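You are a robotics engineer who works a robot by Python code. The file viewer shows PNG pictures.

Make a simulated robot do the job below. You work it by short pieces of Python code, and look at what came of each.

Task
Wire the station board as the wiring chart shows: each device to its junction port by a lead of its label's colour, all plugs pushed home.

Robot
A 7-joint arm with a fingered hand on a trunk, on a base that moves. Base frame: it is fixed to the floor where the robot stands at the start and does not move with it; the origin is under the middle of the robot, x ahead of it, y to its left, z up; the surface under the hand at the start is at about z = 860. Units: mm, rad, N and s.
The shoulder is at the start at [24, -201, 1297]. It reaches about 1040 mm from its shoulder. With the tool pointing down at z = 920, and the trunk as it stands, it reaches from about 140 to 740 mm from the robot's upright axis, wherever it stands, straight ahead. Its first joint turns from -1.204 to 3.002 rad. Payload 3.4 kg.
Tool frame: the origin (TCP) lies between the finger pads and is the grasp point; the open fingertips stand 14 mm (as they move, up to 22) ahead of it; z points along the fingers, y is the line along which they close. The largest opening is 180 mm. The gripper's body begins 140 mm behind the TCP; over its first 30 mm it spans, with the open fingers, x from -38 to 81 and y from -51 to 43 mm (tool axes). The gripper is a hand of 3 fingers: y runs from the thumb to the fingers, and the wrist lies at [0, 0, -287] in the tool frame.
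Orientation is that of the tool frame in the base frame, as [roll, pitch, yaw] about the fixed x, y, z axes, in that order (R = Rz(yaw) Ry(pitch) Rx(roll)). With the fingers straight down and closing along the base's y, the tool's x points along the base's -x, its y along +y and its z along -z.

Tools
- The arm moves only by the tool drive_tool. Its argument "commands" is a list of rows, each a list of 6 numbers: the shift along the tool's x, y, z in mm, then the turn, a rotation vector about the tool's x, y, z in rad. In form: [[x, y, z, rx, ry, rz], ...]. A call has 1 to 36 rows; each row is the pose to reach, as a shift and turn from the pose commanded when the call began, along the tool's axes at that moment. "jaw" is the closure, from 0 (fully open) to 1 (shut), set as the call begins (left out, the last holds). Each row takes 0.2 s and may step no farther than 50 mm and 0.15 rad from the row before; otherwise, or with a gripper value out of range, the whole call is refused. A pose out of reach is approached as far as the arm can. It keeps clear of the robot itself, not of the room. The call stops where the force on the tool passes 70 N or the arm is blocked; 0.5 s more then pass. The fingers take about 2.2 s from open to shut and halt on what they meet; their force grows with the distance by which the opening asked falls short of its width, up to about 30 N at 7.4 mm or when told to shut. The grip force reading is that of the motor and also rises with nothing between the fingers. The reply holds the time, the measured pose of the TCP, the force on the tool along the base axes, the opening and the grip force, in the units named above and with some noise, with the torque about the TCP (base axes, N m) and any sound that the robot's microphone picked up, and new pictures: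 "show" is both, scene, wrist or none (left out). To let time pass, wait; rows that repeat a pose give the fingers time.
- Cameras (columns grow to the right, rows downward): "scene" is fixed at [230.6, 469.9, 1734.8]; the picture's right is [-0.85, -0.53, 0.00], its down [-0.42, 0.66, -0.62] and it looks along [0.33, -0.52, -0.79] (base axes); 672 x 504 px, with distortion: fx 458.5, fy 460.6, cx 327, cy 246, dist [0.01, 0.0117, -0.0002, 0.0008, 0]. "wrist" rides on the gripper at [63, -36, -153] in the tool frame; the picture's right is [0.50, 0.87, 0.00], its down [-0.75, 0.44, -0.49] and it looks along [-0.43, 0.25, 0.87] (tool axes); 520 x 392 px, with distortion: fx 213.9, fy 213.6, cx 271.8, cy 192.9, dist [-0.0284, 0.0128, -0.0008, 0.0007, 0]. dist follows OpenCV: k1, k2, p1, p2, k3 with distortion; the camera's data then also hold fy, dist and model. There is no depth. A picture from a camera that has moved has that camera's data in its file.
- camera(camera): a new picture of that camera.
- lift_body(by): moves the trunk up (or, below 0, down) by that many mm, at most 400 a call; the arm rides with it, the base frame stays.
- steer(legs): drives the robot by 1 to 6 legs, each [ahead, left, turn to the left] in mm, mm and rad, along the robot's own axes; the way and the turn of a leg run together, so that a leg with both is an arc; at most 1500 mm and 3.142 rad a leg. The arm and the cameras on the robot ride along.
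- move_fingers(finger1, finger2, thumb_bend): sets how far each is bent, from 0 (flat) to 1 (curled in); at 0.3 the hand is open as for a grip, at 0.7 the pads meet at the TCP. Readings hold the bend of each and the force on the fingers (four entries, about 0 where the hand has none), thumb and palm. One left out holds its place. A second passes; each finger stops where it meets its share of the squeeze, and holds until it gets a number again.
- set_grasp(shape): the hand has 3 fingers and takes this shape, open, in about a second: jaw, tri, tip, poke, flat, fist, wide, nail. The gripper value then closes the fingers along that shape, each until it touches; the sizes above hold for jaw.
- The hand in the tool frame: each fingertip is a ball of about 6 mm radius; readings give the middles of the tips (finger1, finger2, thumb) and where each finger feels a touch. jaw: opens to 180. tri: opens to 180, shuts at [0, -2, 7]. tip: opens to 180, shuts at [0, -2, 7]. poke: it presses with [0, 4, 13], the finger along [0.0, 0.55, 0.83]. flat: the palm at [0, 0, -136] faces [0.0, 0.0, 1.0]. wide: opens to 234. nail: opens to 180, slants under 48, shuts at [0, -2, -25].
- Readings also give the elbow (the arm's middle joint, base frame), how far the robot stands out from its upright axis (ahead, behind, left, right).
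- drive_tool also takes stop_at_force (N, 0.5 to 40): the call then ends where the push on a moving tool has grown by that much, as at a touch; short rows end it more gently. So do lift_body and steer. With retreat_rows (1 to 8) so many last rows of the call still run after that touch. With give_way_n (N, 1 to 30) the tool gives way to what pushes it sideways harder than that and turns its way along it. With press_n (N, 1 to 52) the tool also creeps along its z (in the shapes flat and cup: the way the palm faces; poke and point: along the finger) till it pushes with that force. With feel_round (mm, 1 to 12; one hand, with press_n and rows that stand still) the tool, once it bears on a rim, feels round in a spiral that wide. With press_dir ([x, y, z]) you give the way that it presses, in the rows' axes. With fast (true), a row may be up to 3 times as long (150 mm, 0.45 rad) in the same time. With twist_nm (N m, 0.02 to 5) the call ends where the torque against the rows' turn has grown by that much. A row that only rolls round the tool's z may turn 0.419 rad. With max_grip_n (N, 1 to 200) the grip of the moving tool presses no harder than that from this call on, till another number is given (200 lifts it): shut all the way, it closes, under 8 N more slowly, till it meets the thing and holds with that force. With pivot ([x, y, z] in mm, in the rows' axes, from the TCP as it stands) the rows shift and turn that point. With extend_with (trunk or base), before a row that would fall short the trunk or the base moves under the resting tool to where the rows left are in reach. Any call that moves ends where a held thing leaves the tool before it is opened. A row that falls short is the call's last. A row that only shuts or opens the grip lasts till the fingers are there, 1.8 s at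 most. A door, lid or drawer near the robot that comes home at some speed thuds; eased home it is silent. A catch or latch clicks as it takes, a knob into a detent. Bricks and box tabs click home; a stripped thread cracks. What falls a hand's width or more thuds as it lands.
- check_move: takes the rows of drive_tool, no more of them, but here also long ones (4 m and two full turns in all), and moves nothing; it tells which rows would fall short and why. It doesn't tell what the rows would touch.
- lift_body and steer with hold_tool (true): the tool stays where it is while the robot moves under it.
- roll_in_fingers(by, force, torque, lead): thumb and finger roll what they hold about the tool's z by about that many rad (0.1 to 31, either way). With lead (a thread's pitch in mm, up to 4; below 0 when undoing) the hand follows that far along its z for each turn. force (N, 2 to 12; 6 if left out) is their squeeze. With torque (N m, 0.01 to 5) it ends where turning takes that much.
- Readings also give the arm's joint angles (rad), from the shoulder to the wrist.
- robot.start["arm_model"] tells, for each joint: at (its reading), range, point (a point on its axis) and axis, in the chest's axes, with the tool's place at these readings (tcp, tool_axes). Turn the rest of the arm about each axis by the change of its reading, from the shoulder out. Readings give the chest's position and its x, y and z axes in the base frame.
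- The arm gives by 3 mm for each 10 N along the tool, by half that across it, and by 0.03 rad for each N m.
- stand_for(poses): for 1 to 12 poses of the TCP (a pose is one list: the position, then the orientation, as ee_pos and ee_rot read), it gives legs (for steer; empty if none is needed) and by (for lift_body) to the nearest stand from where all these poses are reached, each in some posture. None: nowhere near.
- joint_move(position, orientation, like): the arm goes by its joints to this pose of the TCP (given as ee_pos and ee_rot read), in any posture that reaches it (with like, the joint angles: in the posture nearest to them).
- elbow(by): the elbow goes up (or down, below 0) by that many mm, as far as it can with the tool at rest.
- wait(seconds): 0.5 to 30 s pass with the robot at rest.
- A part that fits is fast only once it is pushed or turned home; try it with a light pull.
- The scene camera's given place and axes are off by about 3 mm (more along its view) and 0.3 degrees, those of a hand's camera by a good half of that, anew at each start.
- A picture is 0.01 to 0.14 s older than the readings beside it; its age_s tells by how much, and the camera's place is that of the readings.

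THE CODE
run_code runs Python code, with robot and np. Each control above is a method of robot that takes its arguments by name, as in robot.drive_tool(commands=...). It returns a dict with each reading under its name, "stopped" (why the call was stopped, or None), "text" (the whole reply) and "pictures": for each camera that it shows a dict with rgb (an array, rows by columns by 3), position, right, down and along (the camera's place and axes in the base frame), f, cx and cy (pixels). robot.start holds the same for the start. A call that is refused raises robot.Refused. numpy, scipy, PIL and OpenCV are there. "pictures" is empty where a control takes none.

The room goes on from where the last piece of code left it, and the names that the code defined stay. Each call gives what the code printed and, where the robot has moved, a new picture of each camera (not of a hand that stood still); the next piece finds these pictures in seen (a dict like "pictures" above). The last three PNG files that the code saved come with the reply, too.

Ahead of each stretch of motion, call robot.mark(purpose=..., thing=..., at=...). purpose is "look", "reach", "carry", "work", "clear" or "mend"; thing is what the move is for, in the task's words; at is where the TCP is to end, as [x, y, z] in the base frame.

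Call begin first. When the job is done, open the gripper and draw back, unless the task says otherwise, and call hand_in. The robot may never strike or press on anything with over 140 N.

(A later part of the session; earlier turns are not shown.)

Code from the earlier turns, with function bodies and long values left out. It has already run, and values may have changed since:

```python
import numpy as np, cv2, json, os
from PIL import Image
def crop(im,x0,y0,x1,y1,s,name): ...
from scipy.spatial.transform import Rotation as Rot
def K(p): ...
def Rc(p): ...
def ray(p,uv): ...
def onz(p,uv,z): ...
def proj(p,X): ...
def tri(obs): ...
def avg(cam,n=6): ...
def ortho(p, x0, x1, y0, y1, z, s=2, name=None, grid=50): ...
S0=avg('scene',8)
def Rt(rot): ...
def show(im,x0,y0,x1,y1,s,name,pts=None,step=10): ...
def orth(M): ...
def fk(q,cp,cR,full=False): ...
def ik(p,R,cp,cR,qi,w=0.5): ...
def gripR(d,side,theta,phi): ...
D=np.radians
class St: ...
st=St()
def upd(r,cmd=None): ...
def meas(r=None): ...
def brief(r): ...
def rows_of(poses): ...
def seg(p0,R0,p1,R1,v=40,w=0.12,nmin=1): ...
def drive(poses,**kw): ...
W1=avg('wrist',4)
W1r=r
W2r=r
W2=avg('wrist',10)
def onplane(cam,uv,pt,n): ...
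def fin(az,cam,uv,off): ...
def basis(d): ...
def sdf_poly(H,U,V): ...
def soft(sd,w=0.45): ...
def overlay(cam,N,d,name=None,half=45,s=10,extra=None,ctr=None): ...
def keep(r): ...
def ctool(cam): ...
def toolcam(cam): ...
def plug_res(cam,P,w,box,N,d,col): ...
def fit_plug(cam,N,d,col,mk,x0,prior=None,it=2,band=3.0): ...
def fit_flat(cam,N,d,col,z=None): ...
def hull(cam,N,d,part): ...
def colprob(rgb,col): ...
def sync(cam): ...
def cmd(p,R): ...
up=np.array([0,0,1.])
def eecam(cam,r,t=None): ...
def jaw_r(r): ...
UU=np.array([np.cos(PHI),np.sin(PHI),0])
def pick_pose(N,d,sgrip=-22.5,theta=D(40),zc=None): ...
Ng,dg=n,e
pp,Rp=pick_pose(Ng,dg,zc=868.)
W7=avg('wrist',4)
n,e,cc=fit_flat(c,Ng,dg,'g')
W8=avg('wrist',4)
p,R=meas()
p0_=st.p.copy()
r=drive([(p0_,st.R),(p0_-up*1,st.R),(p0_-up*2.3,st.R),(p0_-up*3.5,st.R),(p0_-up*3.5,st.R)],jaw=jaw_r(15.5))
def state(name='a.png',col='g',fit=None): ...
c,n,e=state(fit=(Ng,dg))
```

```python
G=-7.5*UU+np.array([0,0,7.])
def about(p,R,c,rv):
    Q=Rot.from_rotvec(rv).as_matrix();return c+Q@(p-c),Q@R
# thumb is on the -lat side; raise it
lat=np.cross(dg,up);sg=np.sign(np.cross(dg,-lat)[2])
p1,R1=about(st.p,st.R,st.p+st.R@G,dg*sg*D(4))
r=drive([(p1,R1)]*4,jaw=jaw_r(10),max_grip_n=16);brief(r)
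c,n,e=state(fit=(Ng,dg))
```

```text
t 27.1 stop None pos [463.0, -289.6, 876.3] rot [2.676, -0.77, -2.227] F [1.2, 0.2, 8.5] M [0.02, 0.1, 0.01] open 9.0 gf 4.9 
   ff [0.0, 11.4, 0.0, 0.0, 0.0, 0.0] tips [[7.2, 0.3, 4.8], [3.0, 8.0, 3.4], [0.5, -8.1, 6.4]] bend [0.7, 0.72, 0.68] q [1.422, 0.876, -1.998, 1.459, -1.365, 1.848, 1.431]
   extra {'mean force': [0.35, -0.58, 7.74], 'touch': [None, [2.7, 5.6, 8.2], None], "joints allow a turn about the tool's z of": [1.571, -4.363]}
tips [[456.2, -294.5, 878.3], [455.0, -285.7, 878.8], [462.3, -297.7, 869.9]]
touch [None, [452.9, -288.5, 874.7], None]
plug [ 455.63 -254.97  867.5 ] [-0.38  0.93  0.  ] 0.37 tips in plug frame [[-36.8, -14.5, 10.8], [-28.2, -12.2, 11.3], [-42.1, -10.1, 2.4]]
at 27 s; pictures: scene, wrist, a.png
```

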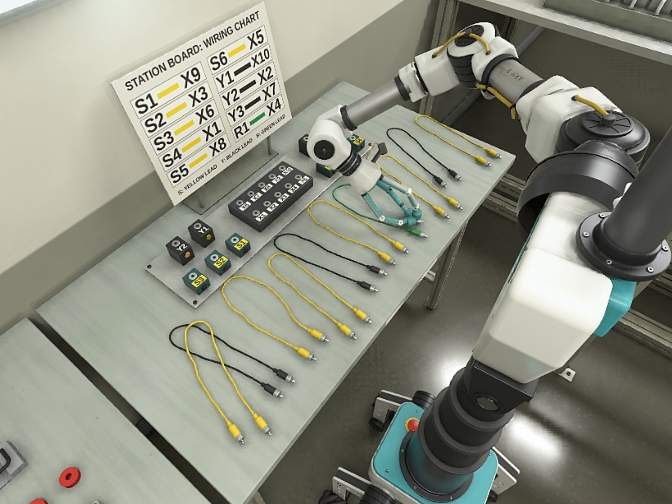

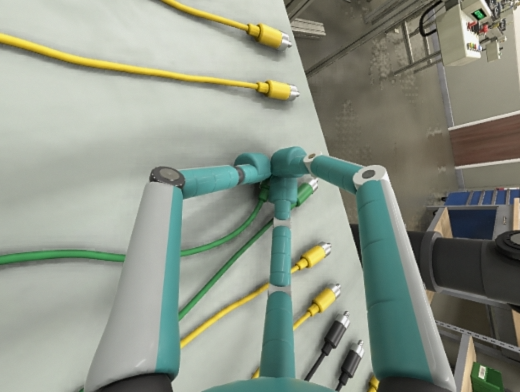

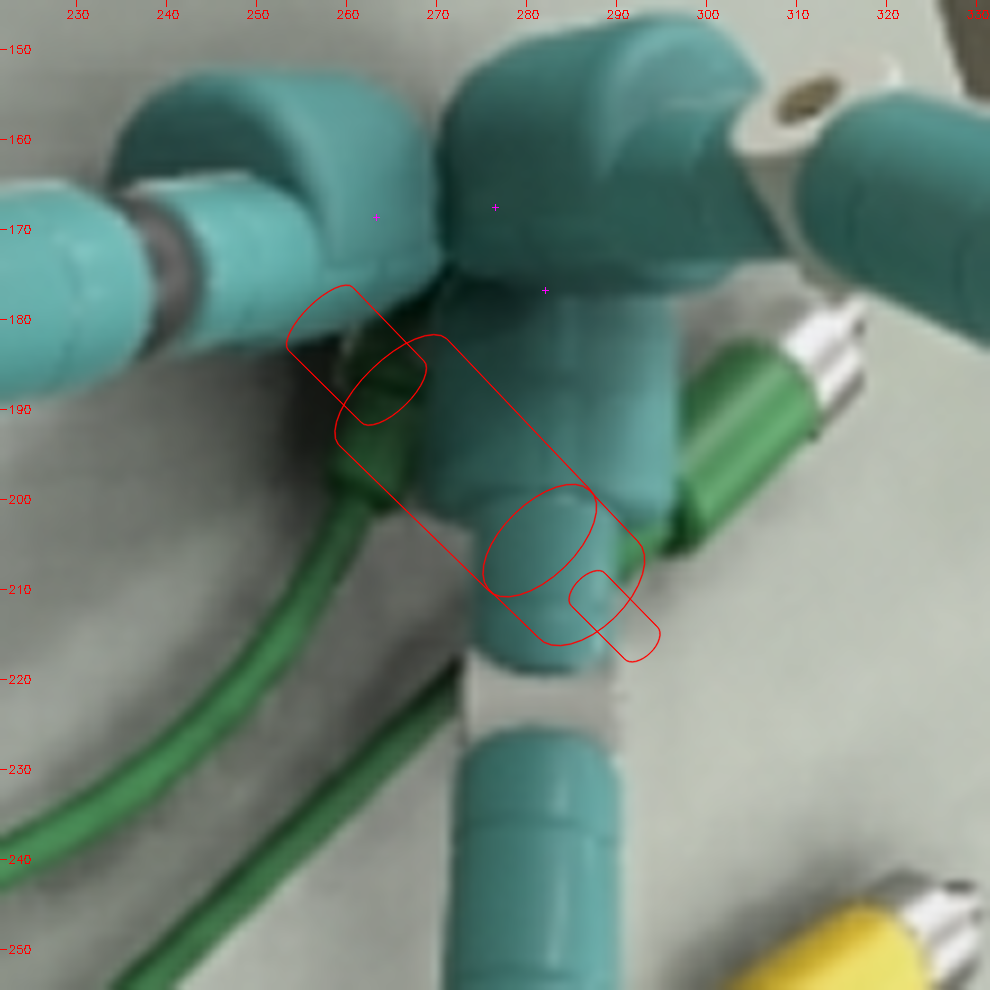

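```python
PHI=D(-90);UU=np.array([np.cos(PHI),np.sin(PHI),0]);G=-7.0*UU+np.array([0,0,7.5])
def pick_pose(N,d,sgrip=-22.5,theta=D(40),zc=867.):
    d=np.array([d[0],d[1],0.]);d/=np.linalg.norm(d)
    R=gripR(d,up,theta,PHI);C=N+d*sgrip;C[2]=zc
    return C-R@G,R
pa,Ra=st.p.copy(),st.R.copy()
pp,Rp=pick_pose(np.array([441.,-294,867]),np.array([-0.985,-0.17,0]))
pre=pp+up*32
rv=Rot.from_matrix(Ra.T@Rp).as_rotvec();print(rv)
ps=[(pa+up*4,Ra),(pa+up*16,Ra),(pa+up*36,Ra)]
# roll the long way round about the tool's z (joint 7 allows only that way)
ang=np.arctan2((Ra.T@Rp)[1,0],(Ra.T@Rp)[0,0]);ang-=2*np.pi
Rb=Ra@Rot.from_rotvec([0,0,ang]).as_matrix();print(ang,Rot.from_matrix(Rb.T@Rp).as_rotvec())
n_=11
for i in range(1,n_+1):
    ps.append((pa+up*36,Ra@Rot.from_rotvec([0,0,ang*i/n_]).as_matrix()))
ps+=seg(pa+up*36,Rb,pre,Rp)
rows=rows_of(ps)
print(np.round(rows,2))
print(robot.check_move(commands=rows)['text'])
```

```text
[-0.09  0.06  2.08]
-4.202293687491791 [ 0.    0.09 -0.  ]
[[  2.78   1.29  -2.57   0.     0.     0.  ]
 [ 11.12   5.15 -10.29   0.     0.     0.  ]
 [ 25.01  11.59 -23.16   0.     0.     0.  ]
 [ 25.01  11.59 -23.16   0.     0.    -0.38]
 [ 25.01  11.59 -23.16  -0.     0.    -0.76]
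 [ 25.01  11.59 -23.16  -0.     0.    -1.15]
 [ 25.01  11.59 -23.16  -0.     0.    -1.53]
 [ 25.01  11.59 -23.16  -0.    -0.    -1.91]
 [ 25.01  11.59 -23.16   0.    -0.    -2.29]
 [ 25.01  11.59 -23.16   0.    -0.    -2.67]
 [ 25.01  11.59 -23.16   0.     0.    -3.06]
 [ 25.01  11.59 -23.16  -0.     0.     2.84]
 [ 25.01  11.59 -23.16   0.    -0.     2.46]
 [ 25.01  11.59 -23.16   0.    -0.     2.08]
 [ 23.22   8.96 -24.55  -0.09   0.06   2.08]]
would fall short: row 12, 13, 14, 15 (row 12: joint 3, 7 at its end (1 is at the shoulder); short by 1.0 mm and 1.169 rad; another posture of the arm reaches the last pose; with extend_with the robot looks for a place from which the rows are in reach)
fingertips at the last pose, as now bent (base frame): [[460.0, -284.0, 906.0], [466.0, -287.0, 901.0], [455.0, -293.0, 912.0]]
at 27 s; pictures: scene, wrist
```

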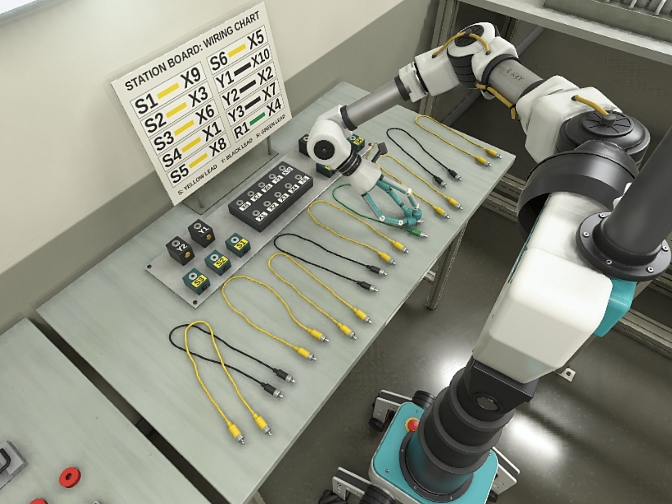

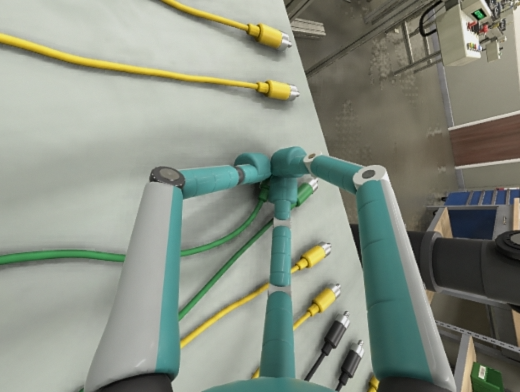

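```python
def rows_of(poses):
    out=[];prev=np.zeros(3)
    for p,R in poses:
        rv=Rot.from_matrix(st.R.T@R).as_rotvec();a=np.linalg.norm(rv)
        if a>1e-6:
            alt=rv*(1-2*np.pi/a)
            if np.linalg.norm(alt-prev)<np.linalg.norm(rv-prev):rv=alt
        prev=rv;out.append(list(map(float,np.r_[st.R.T@(p-st.p),rv])))
    return out
ps=ps[:-1]
t=robot.check_move(commands=rows_of(ps))['text'];print(t)
if 'every row is in reach' in t:
    robot.mark(purpose='mend',thing='green lead, first plug',at=[float(v) for v in pp])
    r=drive(ps,jaw=jaw_r(17));brief(r)
    st.p,st.R=meas()
    c=state()
    a=ortho(c,400,520,-340,-210,867,7,None,10);b=ortho(avg('scene',6),400,520,-340,-210,867,7,None,10)
    Image.fromarray(np.hstack([a,b])).save('b.png')
```

```text
every row is in reach
fingertips at the last pose, as now bent (base frame): [[456.0, -284.0, 907.0], [463.0, -286.0, 902.0], [452.0, -292.0, 913.0]]
t 30.7 stop None pos [463.0, -289.6, 910.4] rot [-2.272, 0.055, 1.813] F [-1.4, 0.3, -0.4] M [0.01, 0.0, -0.03] open 22.4 gf 0.0 
   ff [0.0, 0.0, 0.0, 0.0, 0.1, 0.0] tips [[15.4, 8.3, 6.8], [-14.1, 9.2, 6.8], [-0.2, -17.1, 7.2]] bend [0.65, 0.66, 0.65] q [1.435, 0.916, -1.932, 1.517, -1.37, 1.915, -2.744]
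   extra {"joints allow a turn about the tool's z of": [5.76, -0.175]}
tips [[459.6, -275.2, 898.8], [467.2, -303.7, 899.8], [446.9, -293.3, 918.8]]
at 31 s; pictures: scene, wrist, a.png, b.png
```

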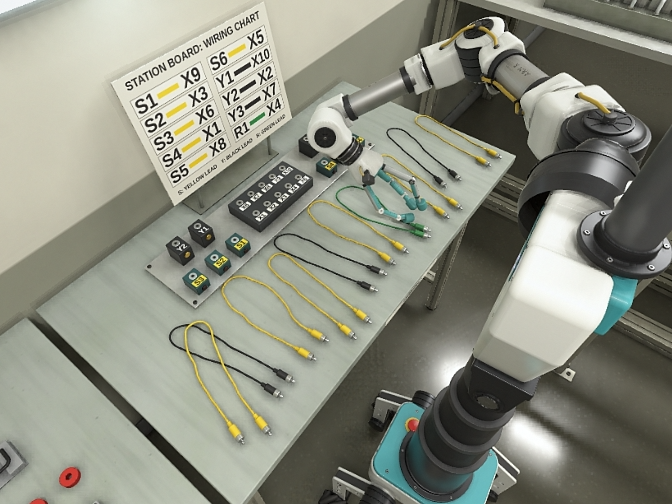

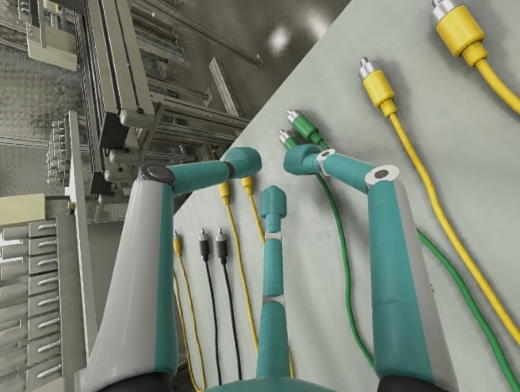

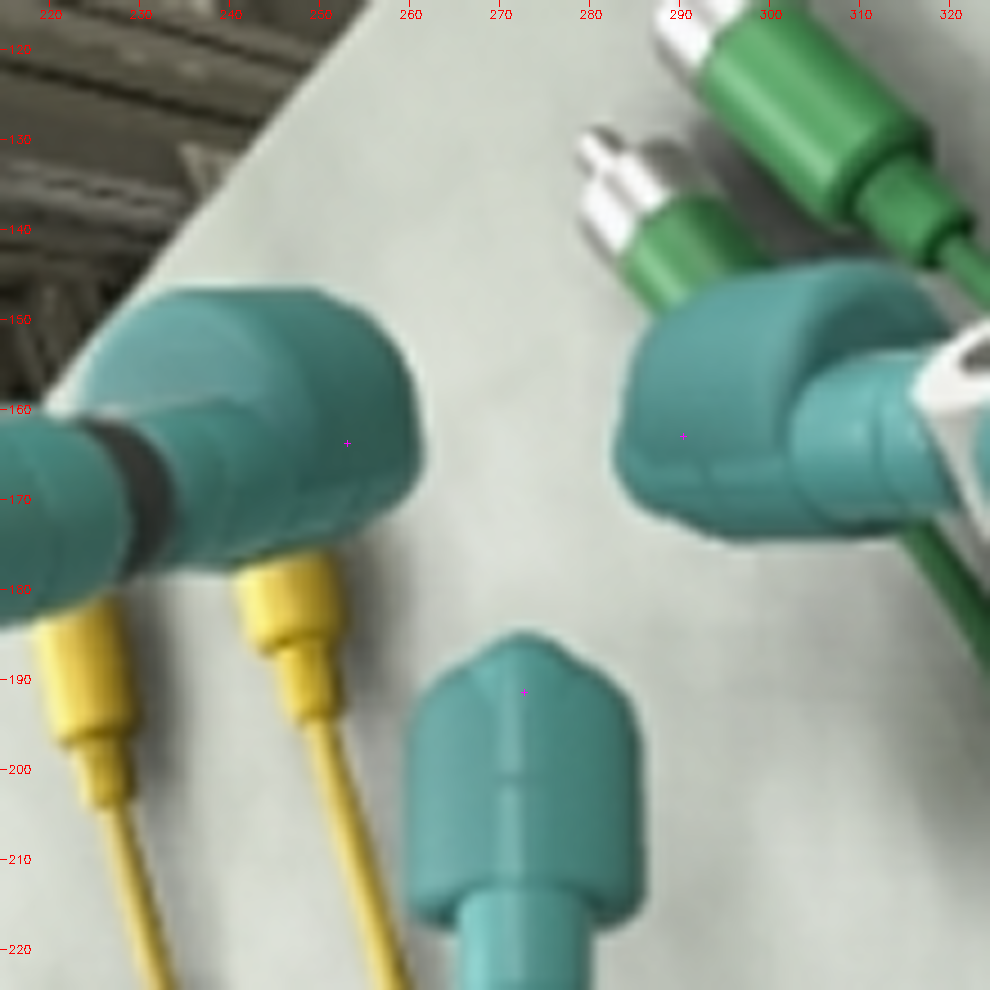

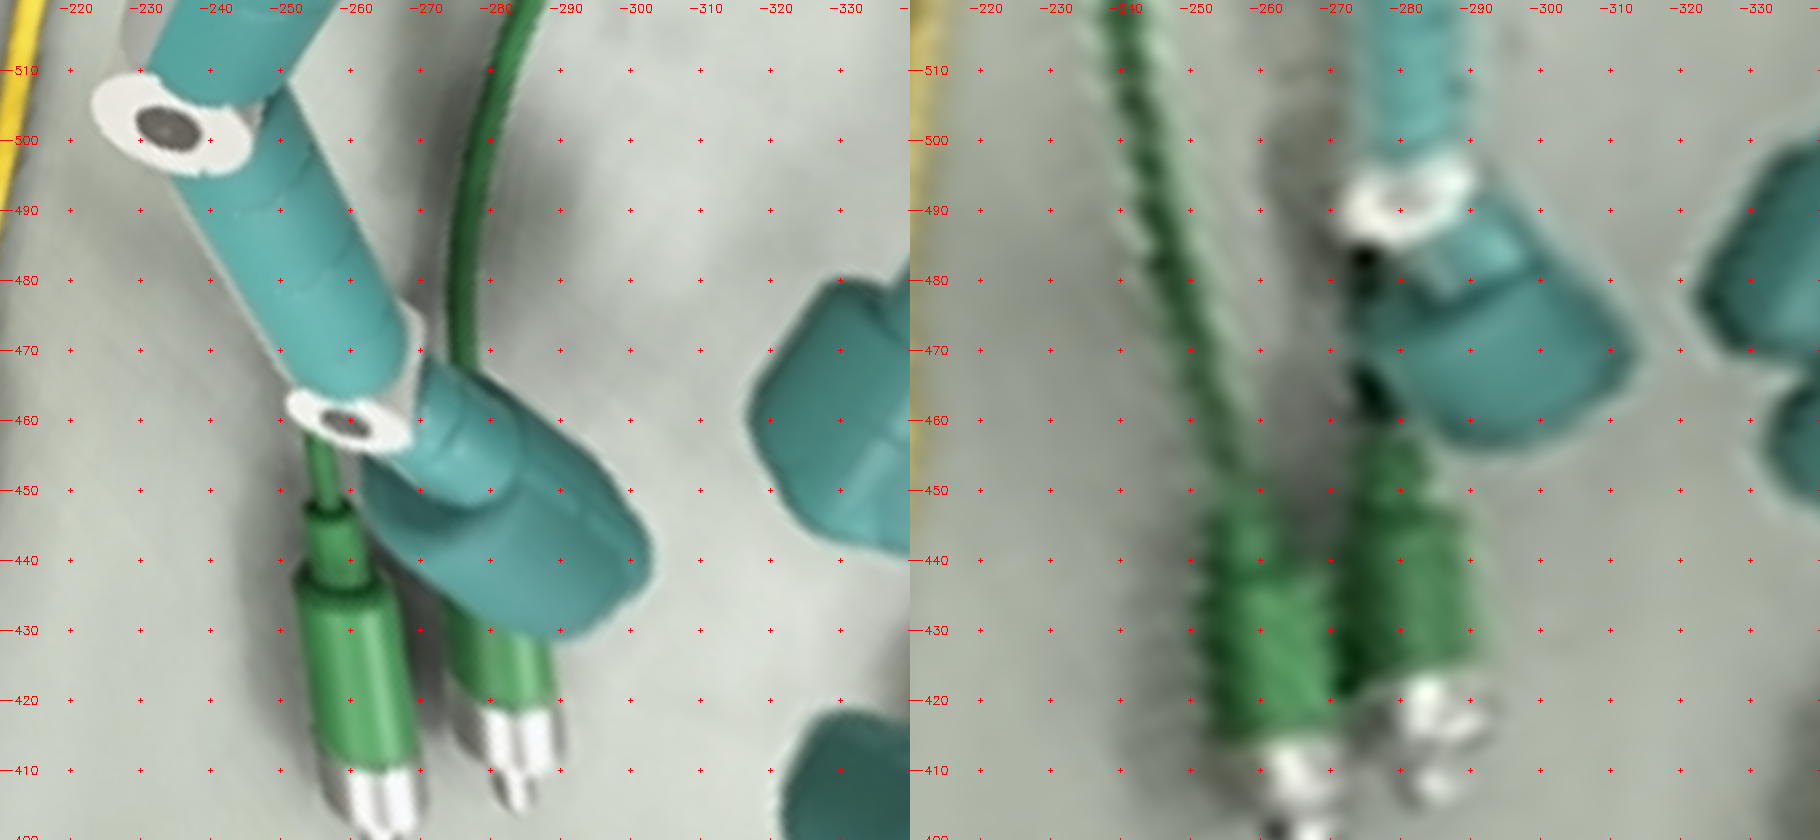

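```python
guess={'L1a':((494,348),(-.97,.25),'y'),'L1b':((463,312),(-.97,.25),'y'),'L2a':((484,248),(-1,0),'k'),'L2b':((481,212),(-1,0),'k'),
'L3a':((471,151),(-1,0),'y'),'L3b':((471,103),(-1,0),'y'),'L4a':((425,66),(-.98,.17),'y'),'L4b':((417,17),(-.98,.17),'y'),
'L5a':((445,-59),(-1,-.1),'k'),'L5b':((448,-110),(-1,-.08),'k'),'L6a':((442,-148),(-.98,.2),'y'),'L6b':((430,-194),(-.98,.2),'y'),
'L8a':((392,-347),(-.95,.32),'y'),'L8b':((376,-392),(-.96,.26),'y'),'L9a':((444,-449),(-.9,.42),'k'),'L9b':((420,-494),(-.9,.42),'k'),
'L10a':((374,-590),(-.98,.2),'y'),'L10b':((360,-637),(-.98,.2),'y')}
PL={};ims=[]
for k,(n,e,col) in guess.items():
    e=np.array([*e,0.]);e/=np.linalg.norm(e)
    n,e,cc=fit_flat(S0,np.array([*n,869.]),e,col);PL[k]=(np.array([n[0],n[1],867.]),e,col);print(k,n,np.degrees(np.arctan2(-e[1],-e[0])).round(1),round(cc,2))
    ims.append(overlay(S0,n,e,None,half=18,s=7))
Image.fromarray(np.vstack([np.hstack(ims[i:i+6]) for i in(0,6,12)])).save('b.png')
for k in('L5a','L5b'):
    for cam,rr in((W1,W1r),(W2,W2r)): print(k,fit_flat(eecam(cam,rr),*PL[k]))
LOS=np.array([-0.36,0.2,0.91])
N,d,col=PL['L5a']
pp,Rp=pick_pose(N,d,zc=865.5)
pre=pp-Rp@LOS*30+up*4
mid=(st.p+pre)/2+up*8
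ps=seg(st.p,st.R,pre,Rp,v=45)
ps=[(p+up*10*np.sin(np.pi*(i+1)/len(ps)),R) for i,(p,R) in enumerate(ps)]
print(robot.check_move(commands=rows_of(ps+[(pp,Rp)]))['text'])
robot.mark(purpose='reach',thing='black lead for Y1-X10, first plug',at=[float(v) for v in pp])
r=drive(ps);brief(r)
c,n,e=state(col=col,fit=(N,d))
```

```text
L1a [490.92 350.88 869.  ] -16.4 0.09
L1b [458.63 313.52 869.  ] -15.1 0.09
L2a [481.65 248.3  869.  ] 0.7 0.13
L2b [478.87 212.05 869.  ] 1.5 0.13
L3a [469.16 151.22 869.  ] 1.3 0.09
L3b [469.47 103.19 869.  ] 0.6 0.09
L4a [424.14  65.51 869.  ] -10.2 0.1
L4b [414.42  17.33 869.  ] -10.6 0.1
L5a [441.56 -58.09 869.  ] 4.7 0.14
L5b [ 445.11 -108.07  869.  ] 4.6 0.13
L6a [ 440.96 -146.97  869.  ] -10.8 0.09
L6b [ 430.89 -193.71  869.  ] -11.0 0.09
L8a [ 392.29 -347.81  869.  ] -18.1 0.08
L8b [ 376.2  -394.67  869.  ] -17.5 0.08
L9a [ 440.46 -445.97  869.  ] -27.2 0.18
L9b [ 418.41 -491.55  869.  ] -25.1 0.2
L10a [ 371.25 -589.02  869.  ] -12.6 0.08
L10b [ 357.77 -636.72  869.  ] -11.8 0.08
L5a (array([444.14, -60.78, 867.  ]), array([-1.  , -0.06,  0.  ]), np.float64(0.1242537731604786))
L5a (array([442.97, -61.16, 867.  ]), array([-1.  , -0.06,  0.  ]), np.float64(0.18817024458978426))
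L5b (array([ 446.89, -111.08,  867.  ]), array([-1.  , -0.09,  0.  ]), np.float64(0.12773373431436383))
L5b (array([ 445.87, -110.44,  867.  ]), array([-1.  , -0.08,  0.  ]), np.float64(0.1762477710319231))
every row is in reach
fingertips at the last pose, as now bent (base frame): [[462.0, -42.0, 864.0], [465.0, -71.0, 864.0], [448.0, -58.0, 883.0]]
t 32.6 stop None pos [478.9, -45.2, 902.2] rot [-2.268, 0.003, 1.656] F [-0.1, 0.3, 0.6] M [-0.04, -0.02, -0.02] open 22.4 gf 0.1 
   ff [0.1, 0.0, 0.0, 0.1, 0.1, 0.0] tips [[15.4, 8.3, 6.8], [-14.1, 9.2, 6.8], [-0.2, -17.1, 7.2]] bend [0.65, 0.66, 0.65] q [1.346, 0.504, -1.857, 1.389, -1.089, 1.761, -2.356]
   extra {"joints allow a turn about the tool's z of": [5.585, -0.698]}
tips [[477.7, -29.9, 891.4], [480.8, -59.2, 890.8], [462.5, -46.8, 910.7]]
plug [444.31 -59.08 867.  ] [-1.   -0.09  0.  ] 0.29 tips in plug frame [[-35.9, 26.1, 24.4], [-36.3, -3.4, 23.8], [-19.2, 10.6, 43.7]]
at 33 s; pictures: scene, wrist, b.png, a.png
```

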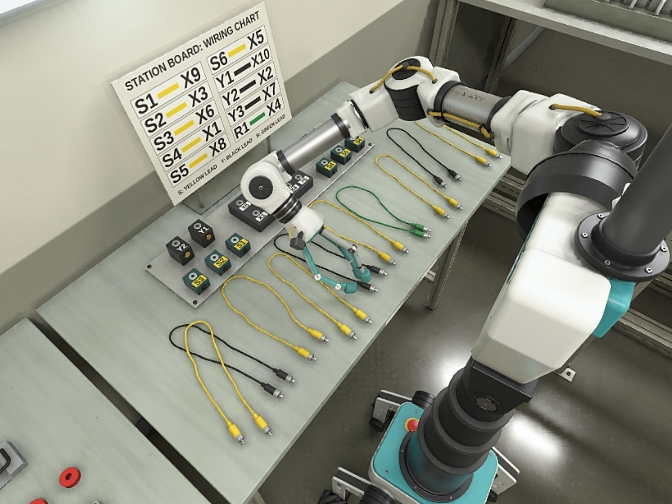

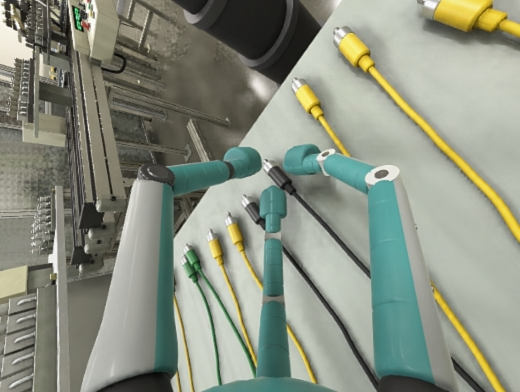

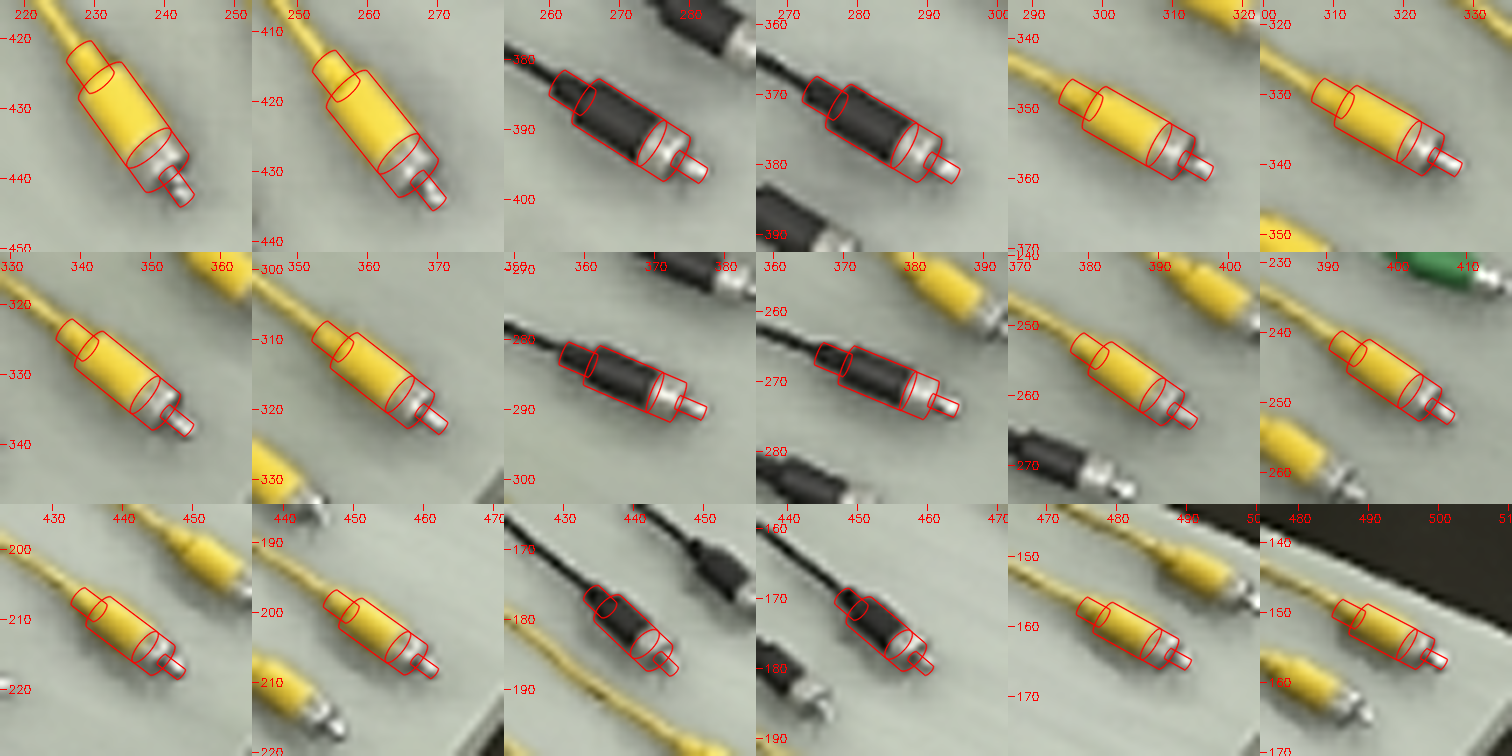

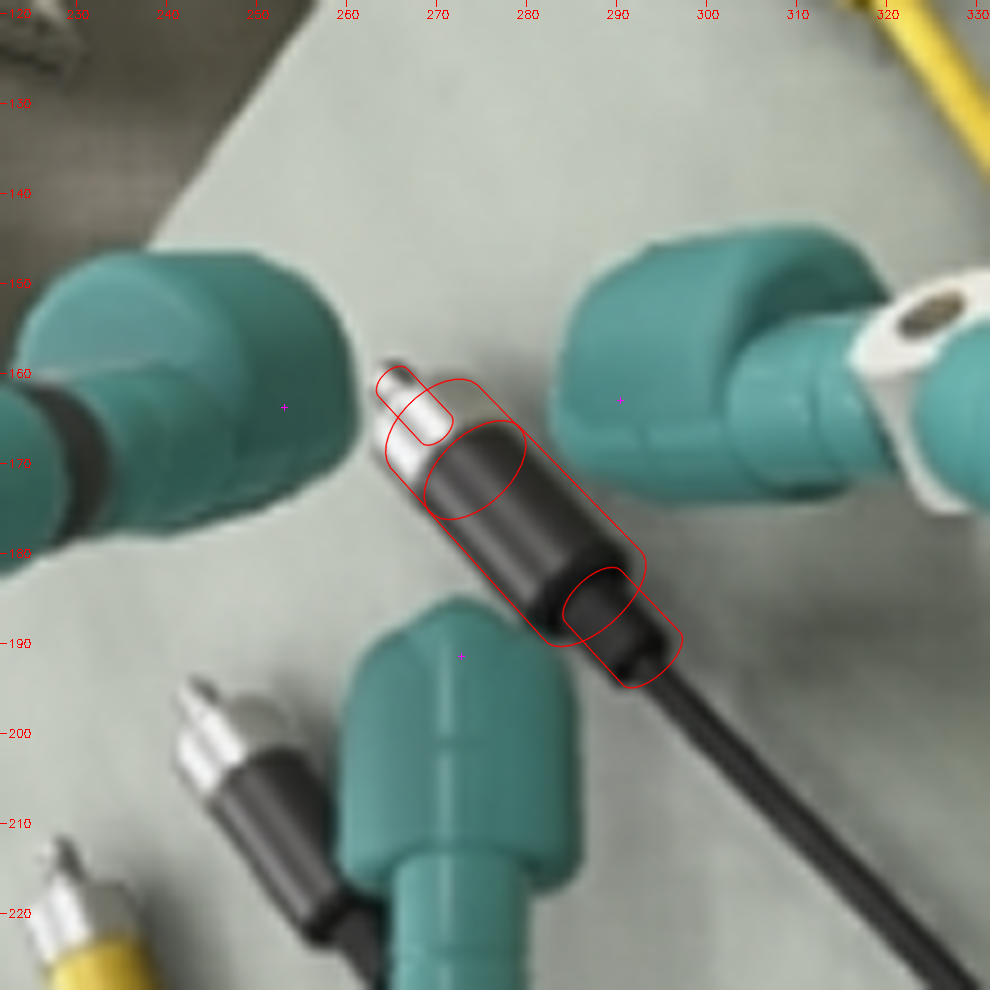

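```python
st.p,st.R=meas()
N=np.array([443.3,-59.5,867]);d=e
pp,Rp=pick_pose(N,d,zc=865.5)
r=drive([(pp+up*17,Rp),(pp+up*9,Rp),(pp+up*4,Rp),(pp+up*1.5,Rp),(pp,Rp)]);brief(r)
c,n,e=state(col=col,fit=(N,d))
```

```text
t 34.3 stop None pos [468.0, -56.3, 876.3] rot [-2.268, 0.001, 1.654] F [0.4, 1.2, 3.7] M [-0.04, -0.02, 0.0] open 21.4 gf 0.0 
   ff [2.4, 2.3, 0.0, 0.0, 0.0, 0.0] tips [[13.5, 5.8, 7.5], [-13.9, 6.4, 6.2], [-0.2, -17.1, 7.2]] bend [0.66, 0.66, 0.65] q [1.306, 0.524, -1.868, 1.389, -1.126, 1.73, -2.381]
   extra {'touch': [[13.2, 9.5, 13.8], [-11.8, 8.7, 13.8], None], "joints allow a turn about the tool's z of": [5.585, -0.524]}
tips [[464.9, -43.0, 867.0], [468.5, -70.2, 867.4], [451.6, -57.9, 884.8]]
touch [[462.4, -43.5, 860.1], [464.0, -68.5, 860.8], None]
plug [442.85 -59.31 867.  ] [-0.99 -0.11  0.  ] 0.34 tips in plug frame [[-23.7, 13.7, 0.0], [-24.3, -13.7, 0.4], [-8.8, 0.5, 17.8]]
at 34 s; pictures: scene, wrist, a.png
```

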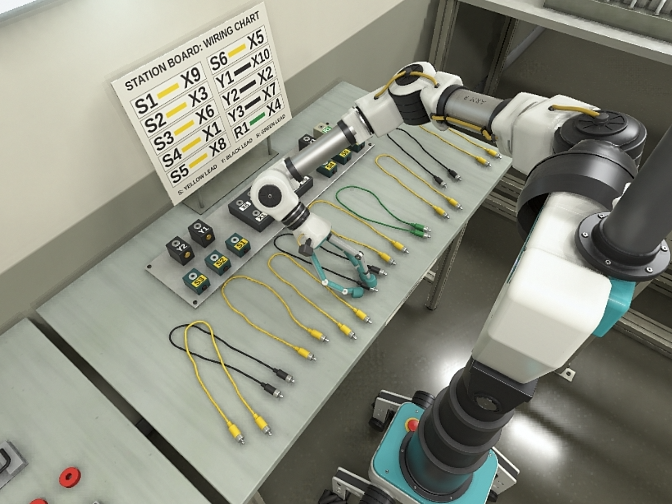

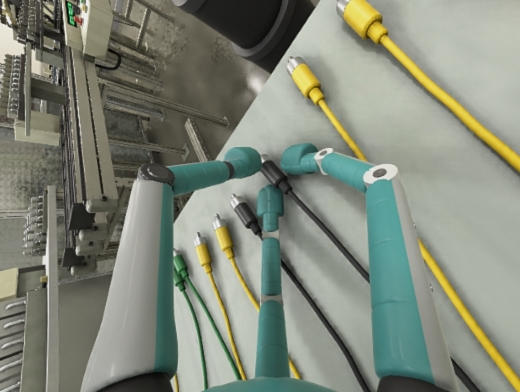

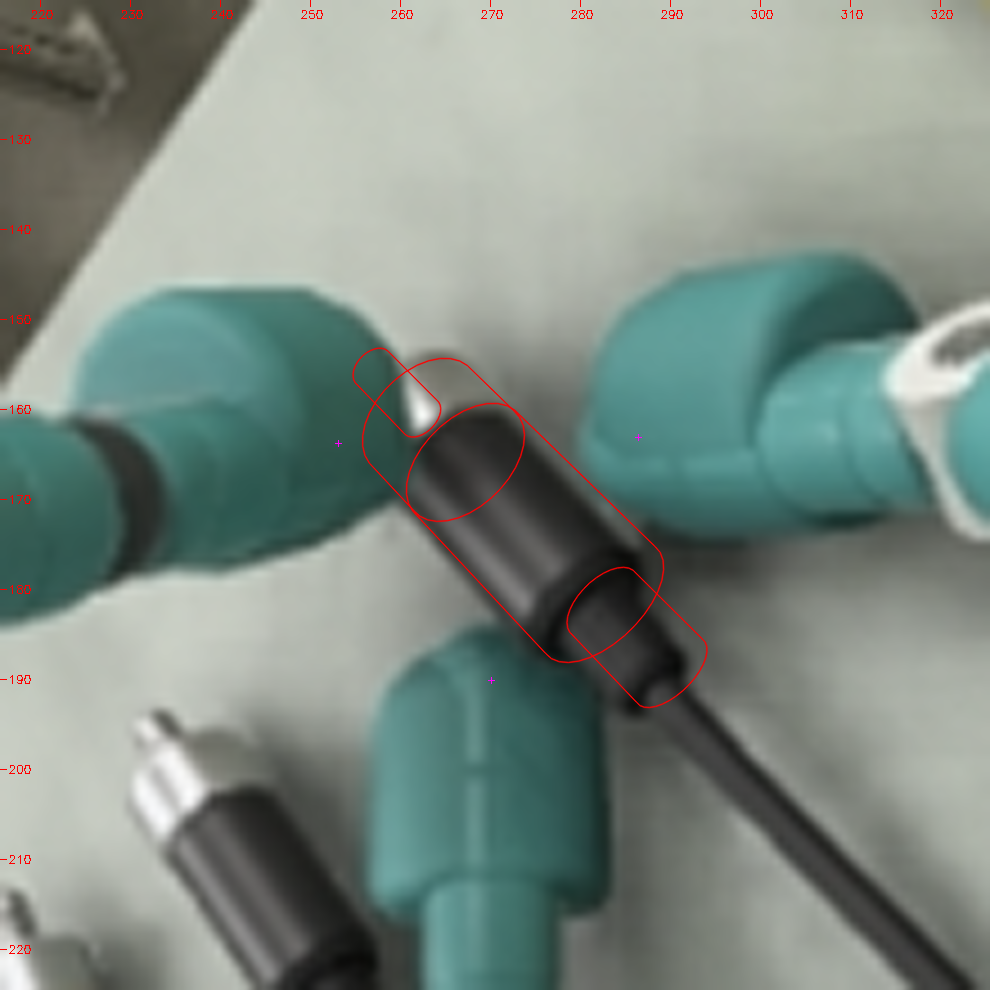

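```python
r=drive([(st.p,st.R)]*4,jaw=1.0,max_grip_n=8);brief(r)
c=state()
print(((np.array(r['fingertips'])@meas()[1].T+meas()[0]-N)@np.array([d,np.cross(d,up),up]).T).round(1))
```

```text
t 35.8 stop None pos [467.6, -56.8, 875.8] rot [-2.267, 0.002, 1.655] F [-0.2, 0.4, 2.2] M [0.01, 0.02, 0.0] open 10.6 gf 7.8 
   ff [7.4, 7.1, 0.1, 0.0, 5.8, 0.0] tips [[10.5, 3.8, 6.8], [-11.4, 3.6, 7.5], [0.3, -9.1, 5.7]] bend [0.68, 0.68, 0.68] q [1.306, 0.524, -1.868, 1.391, -1.126, 1.73, -2.382]
   extra {'mean force': [0.37, 0.41, 3.07], 'touch': [[6.9, 3.6, 6.7], [-6.6, 3.8, 7.0], [0.6, -4.9, 9.4]], "joints allow a turn about the tool's z of": [5.585, -0.524]}
tips [[463.9, -46.6, 868.5], [465.1, -68.5, 868.3], [457.4, -57.4, 879.1]]
touch [[464.2, -50.2, 868.7], [465.2, -63.6, 868.4], [457.2, -57.1, 873.5]]
[[-21.7  11.    1.5]
 [-20.9 -10.9   1.3]
 [-14.2   0.9  12.1]]
at 36 s; pictures: scene, wrist, a.png
```

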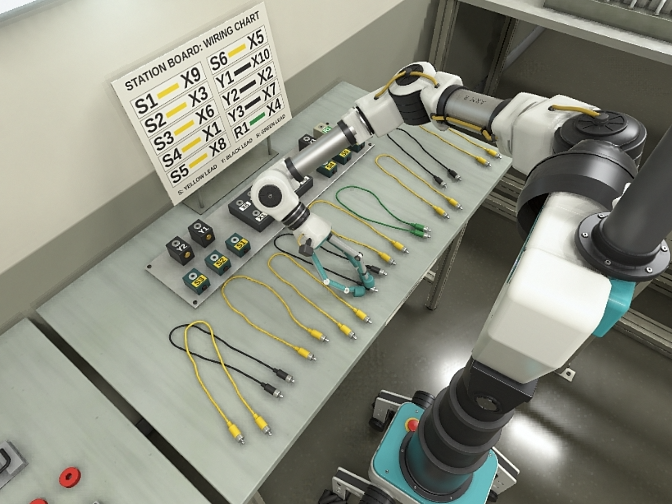

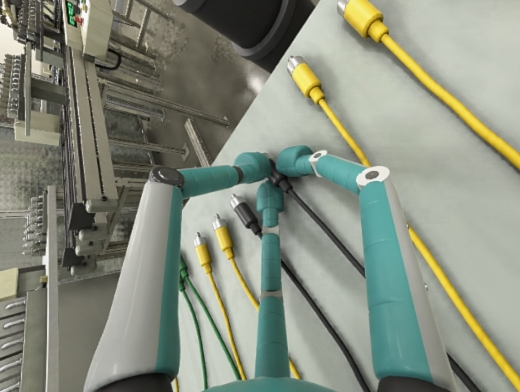

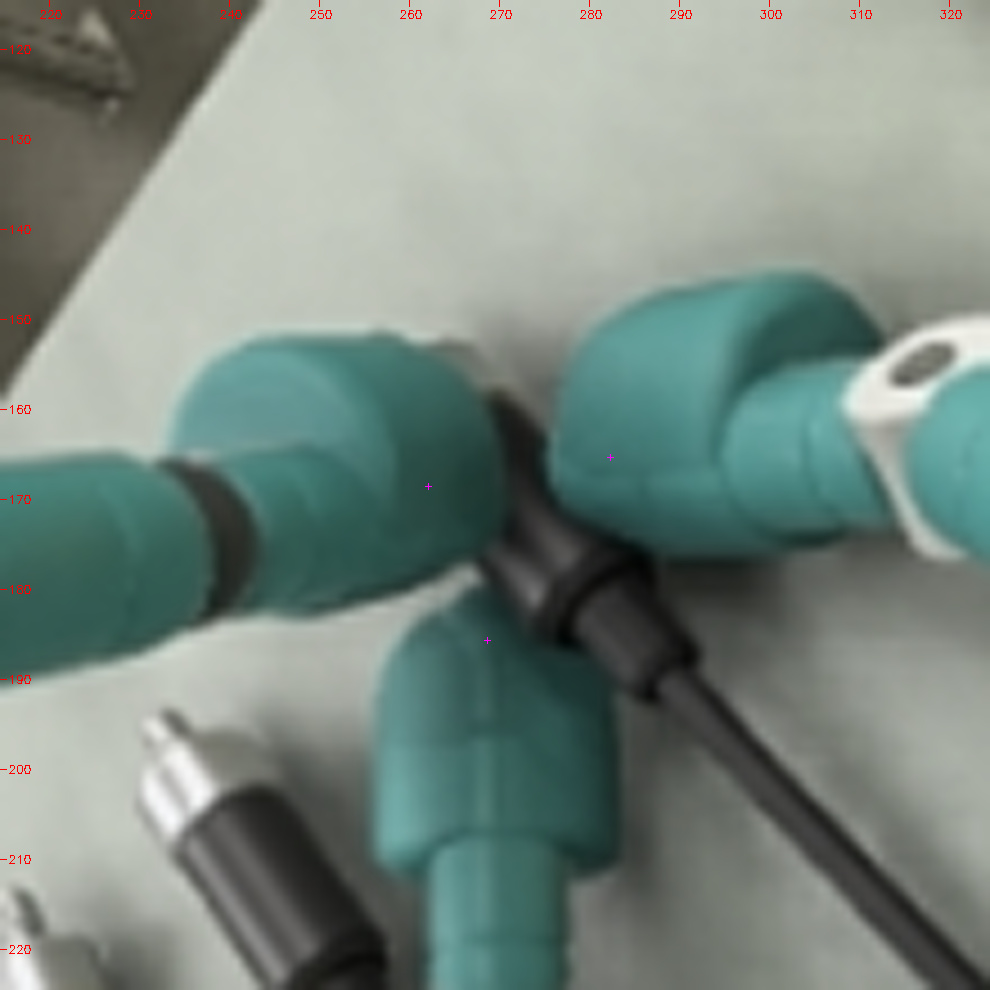

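```python
Wg=c;Wgr=st.r
robot.mark(purpose='carry',thing='black lead plug to Y1',at=[845,33,945])
r=drive([(st.p+up*h,st.R) for h in(4,10,18,28,40)]);brief(r)
c=state()
S=avg('scene',6);p,R=meas()
u,v=proj(S,p).astype(int); show(S['rgb'],u-50,v-35,u+30,v+35,13,'b.png',proj(S,np.array(r['fingertips'])@R.T+p),step=5)
```

```text
t 37.3 stop None pos [469.4, -57.8, 915.9] rot [-2.271, 0.002, 1.656] F [-0.4, -0.1, -0.2] M [0.01, -0.05, 0.01] open 10.4 gf 8.1 
   ff [8.3, 8.3, 0.1, 0.0, 3.9, 0.0] tips [[10.5, 3.8, 6.8], [-9.5, 3.2, 7.0], [0.5, -7.0, 5.6]] bend [0.68, 0.68, 0.68] q [1.351, 0.555, -1.836, 1.463, -1.096, 1.766, -2.327]
   extra {'touch': [[7.4, 4.0, 7.2], [-7.1, 3.6, 7.1], [-0.2, -3.4, 8.9]], "joints allow a turn about the tool's z of": [5.585, -0.698]}
tips [[465.8, -47.6, 908.6], [466.9, -67.6, 909.0], [460.6, -58.0, 917.6]]
touch [[465.9, -50.7, 908.2], [466.9, -65.2, 908.6], [460.5, -58.8, 912.8]]
at 37 s; pictures: scene, wrist, a.png, b.png
```

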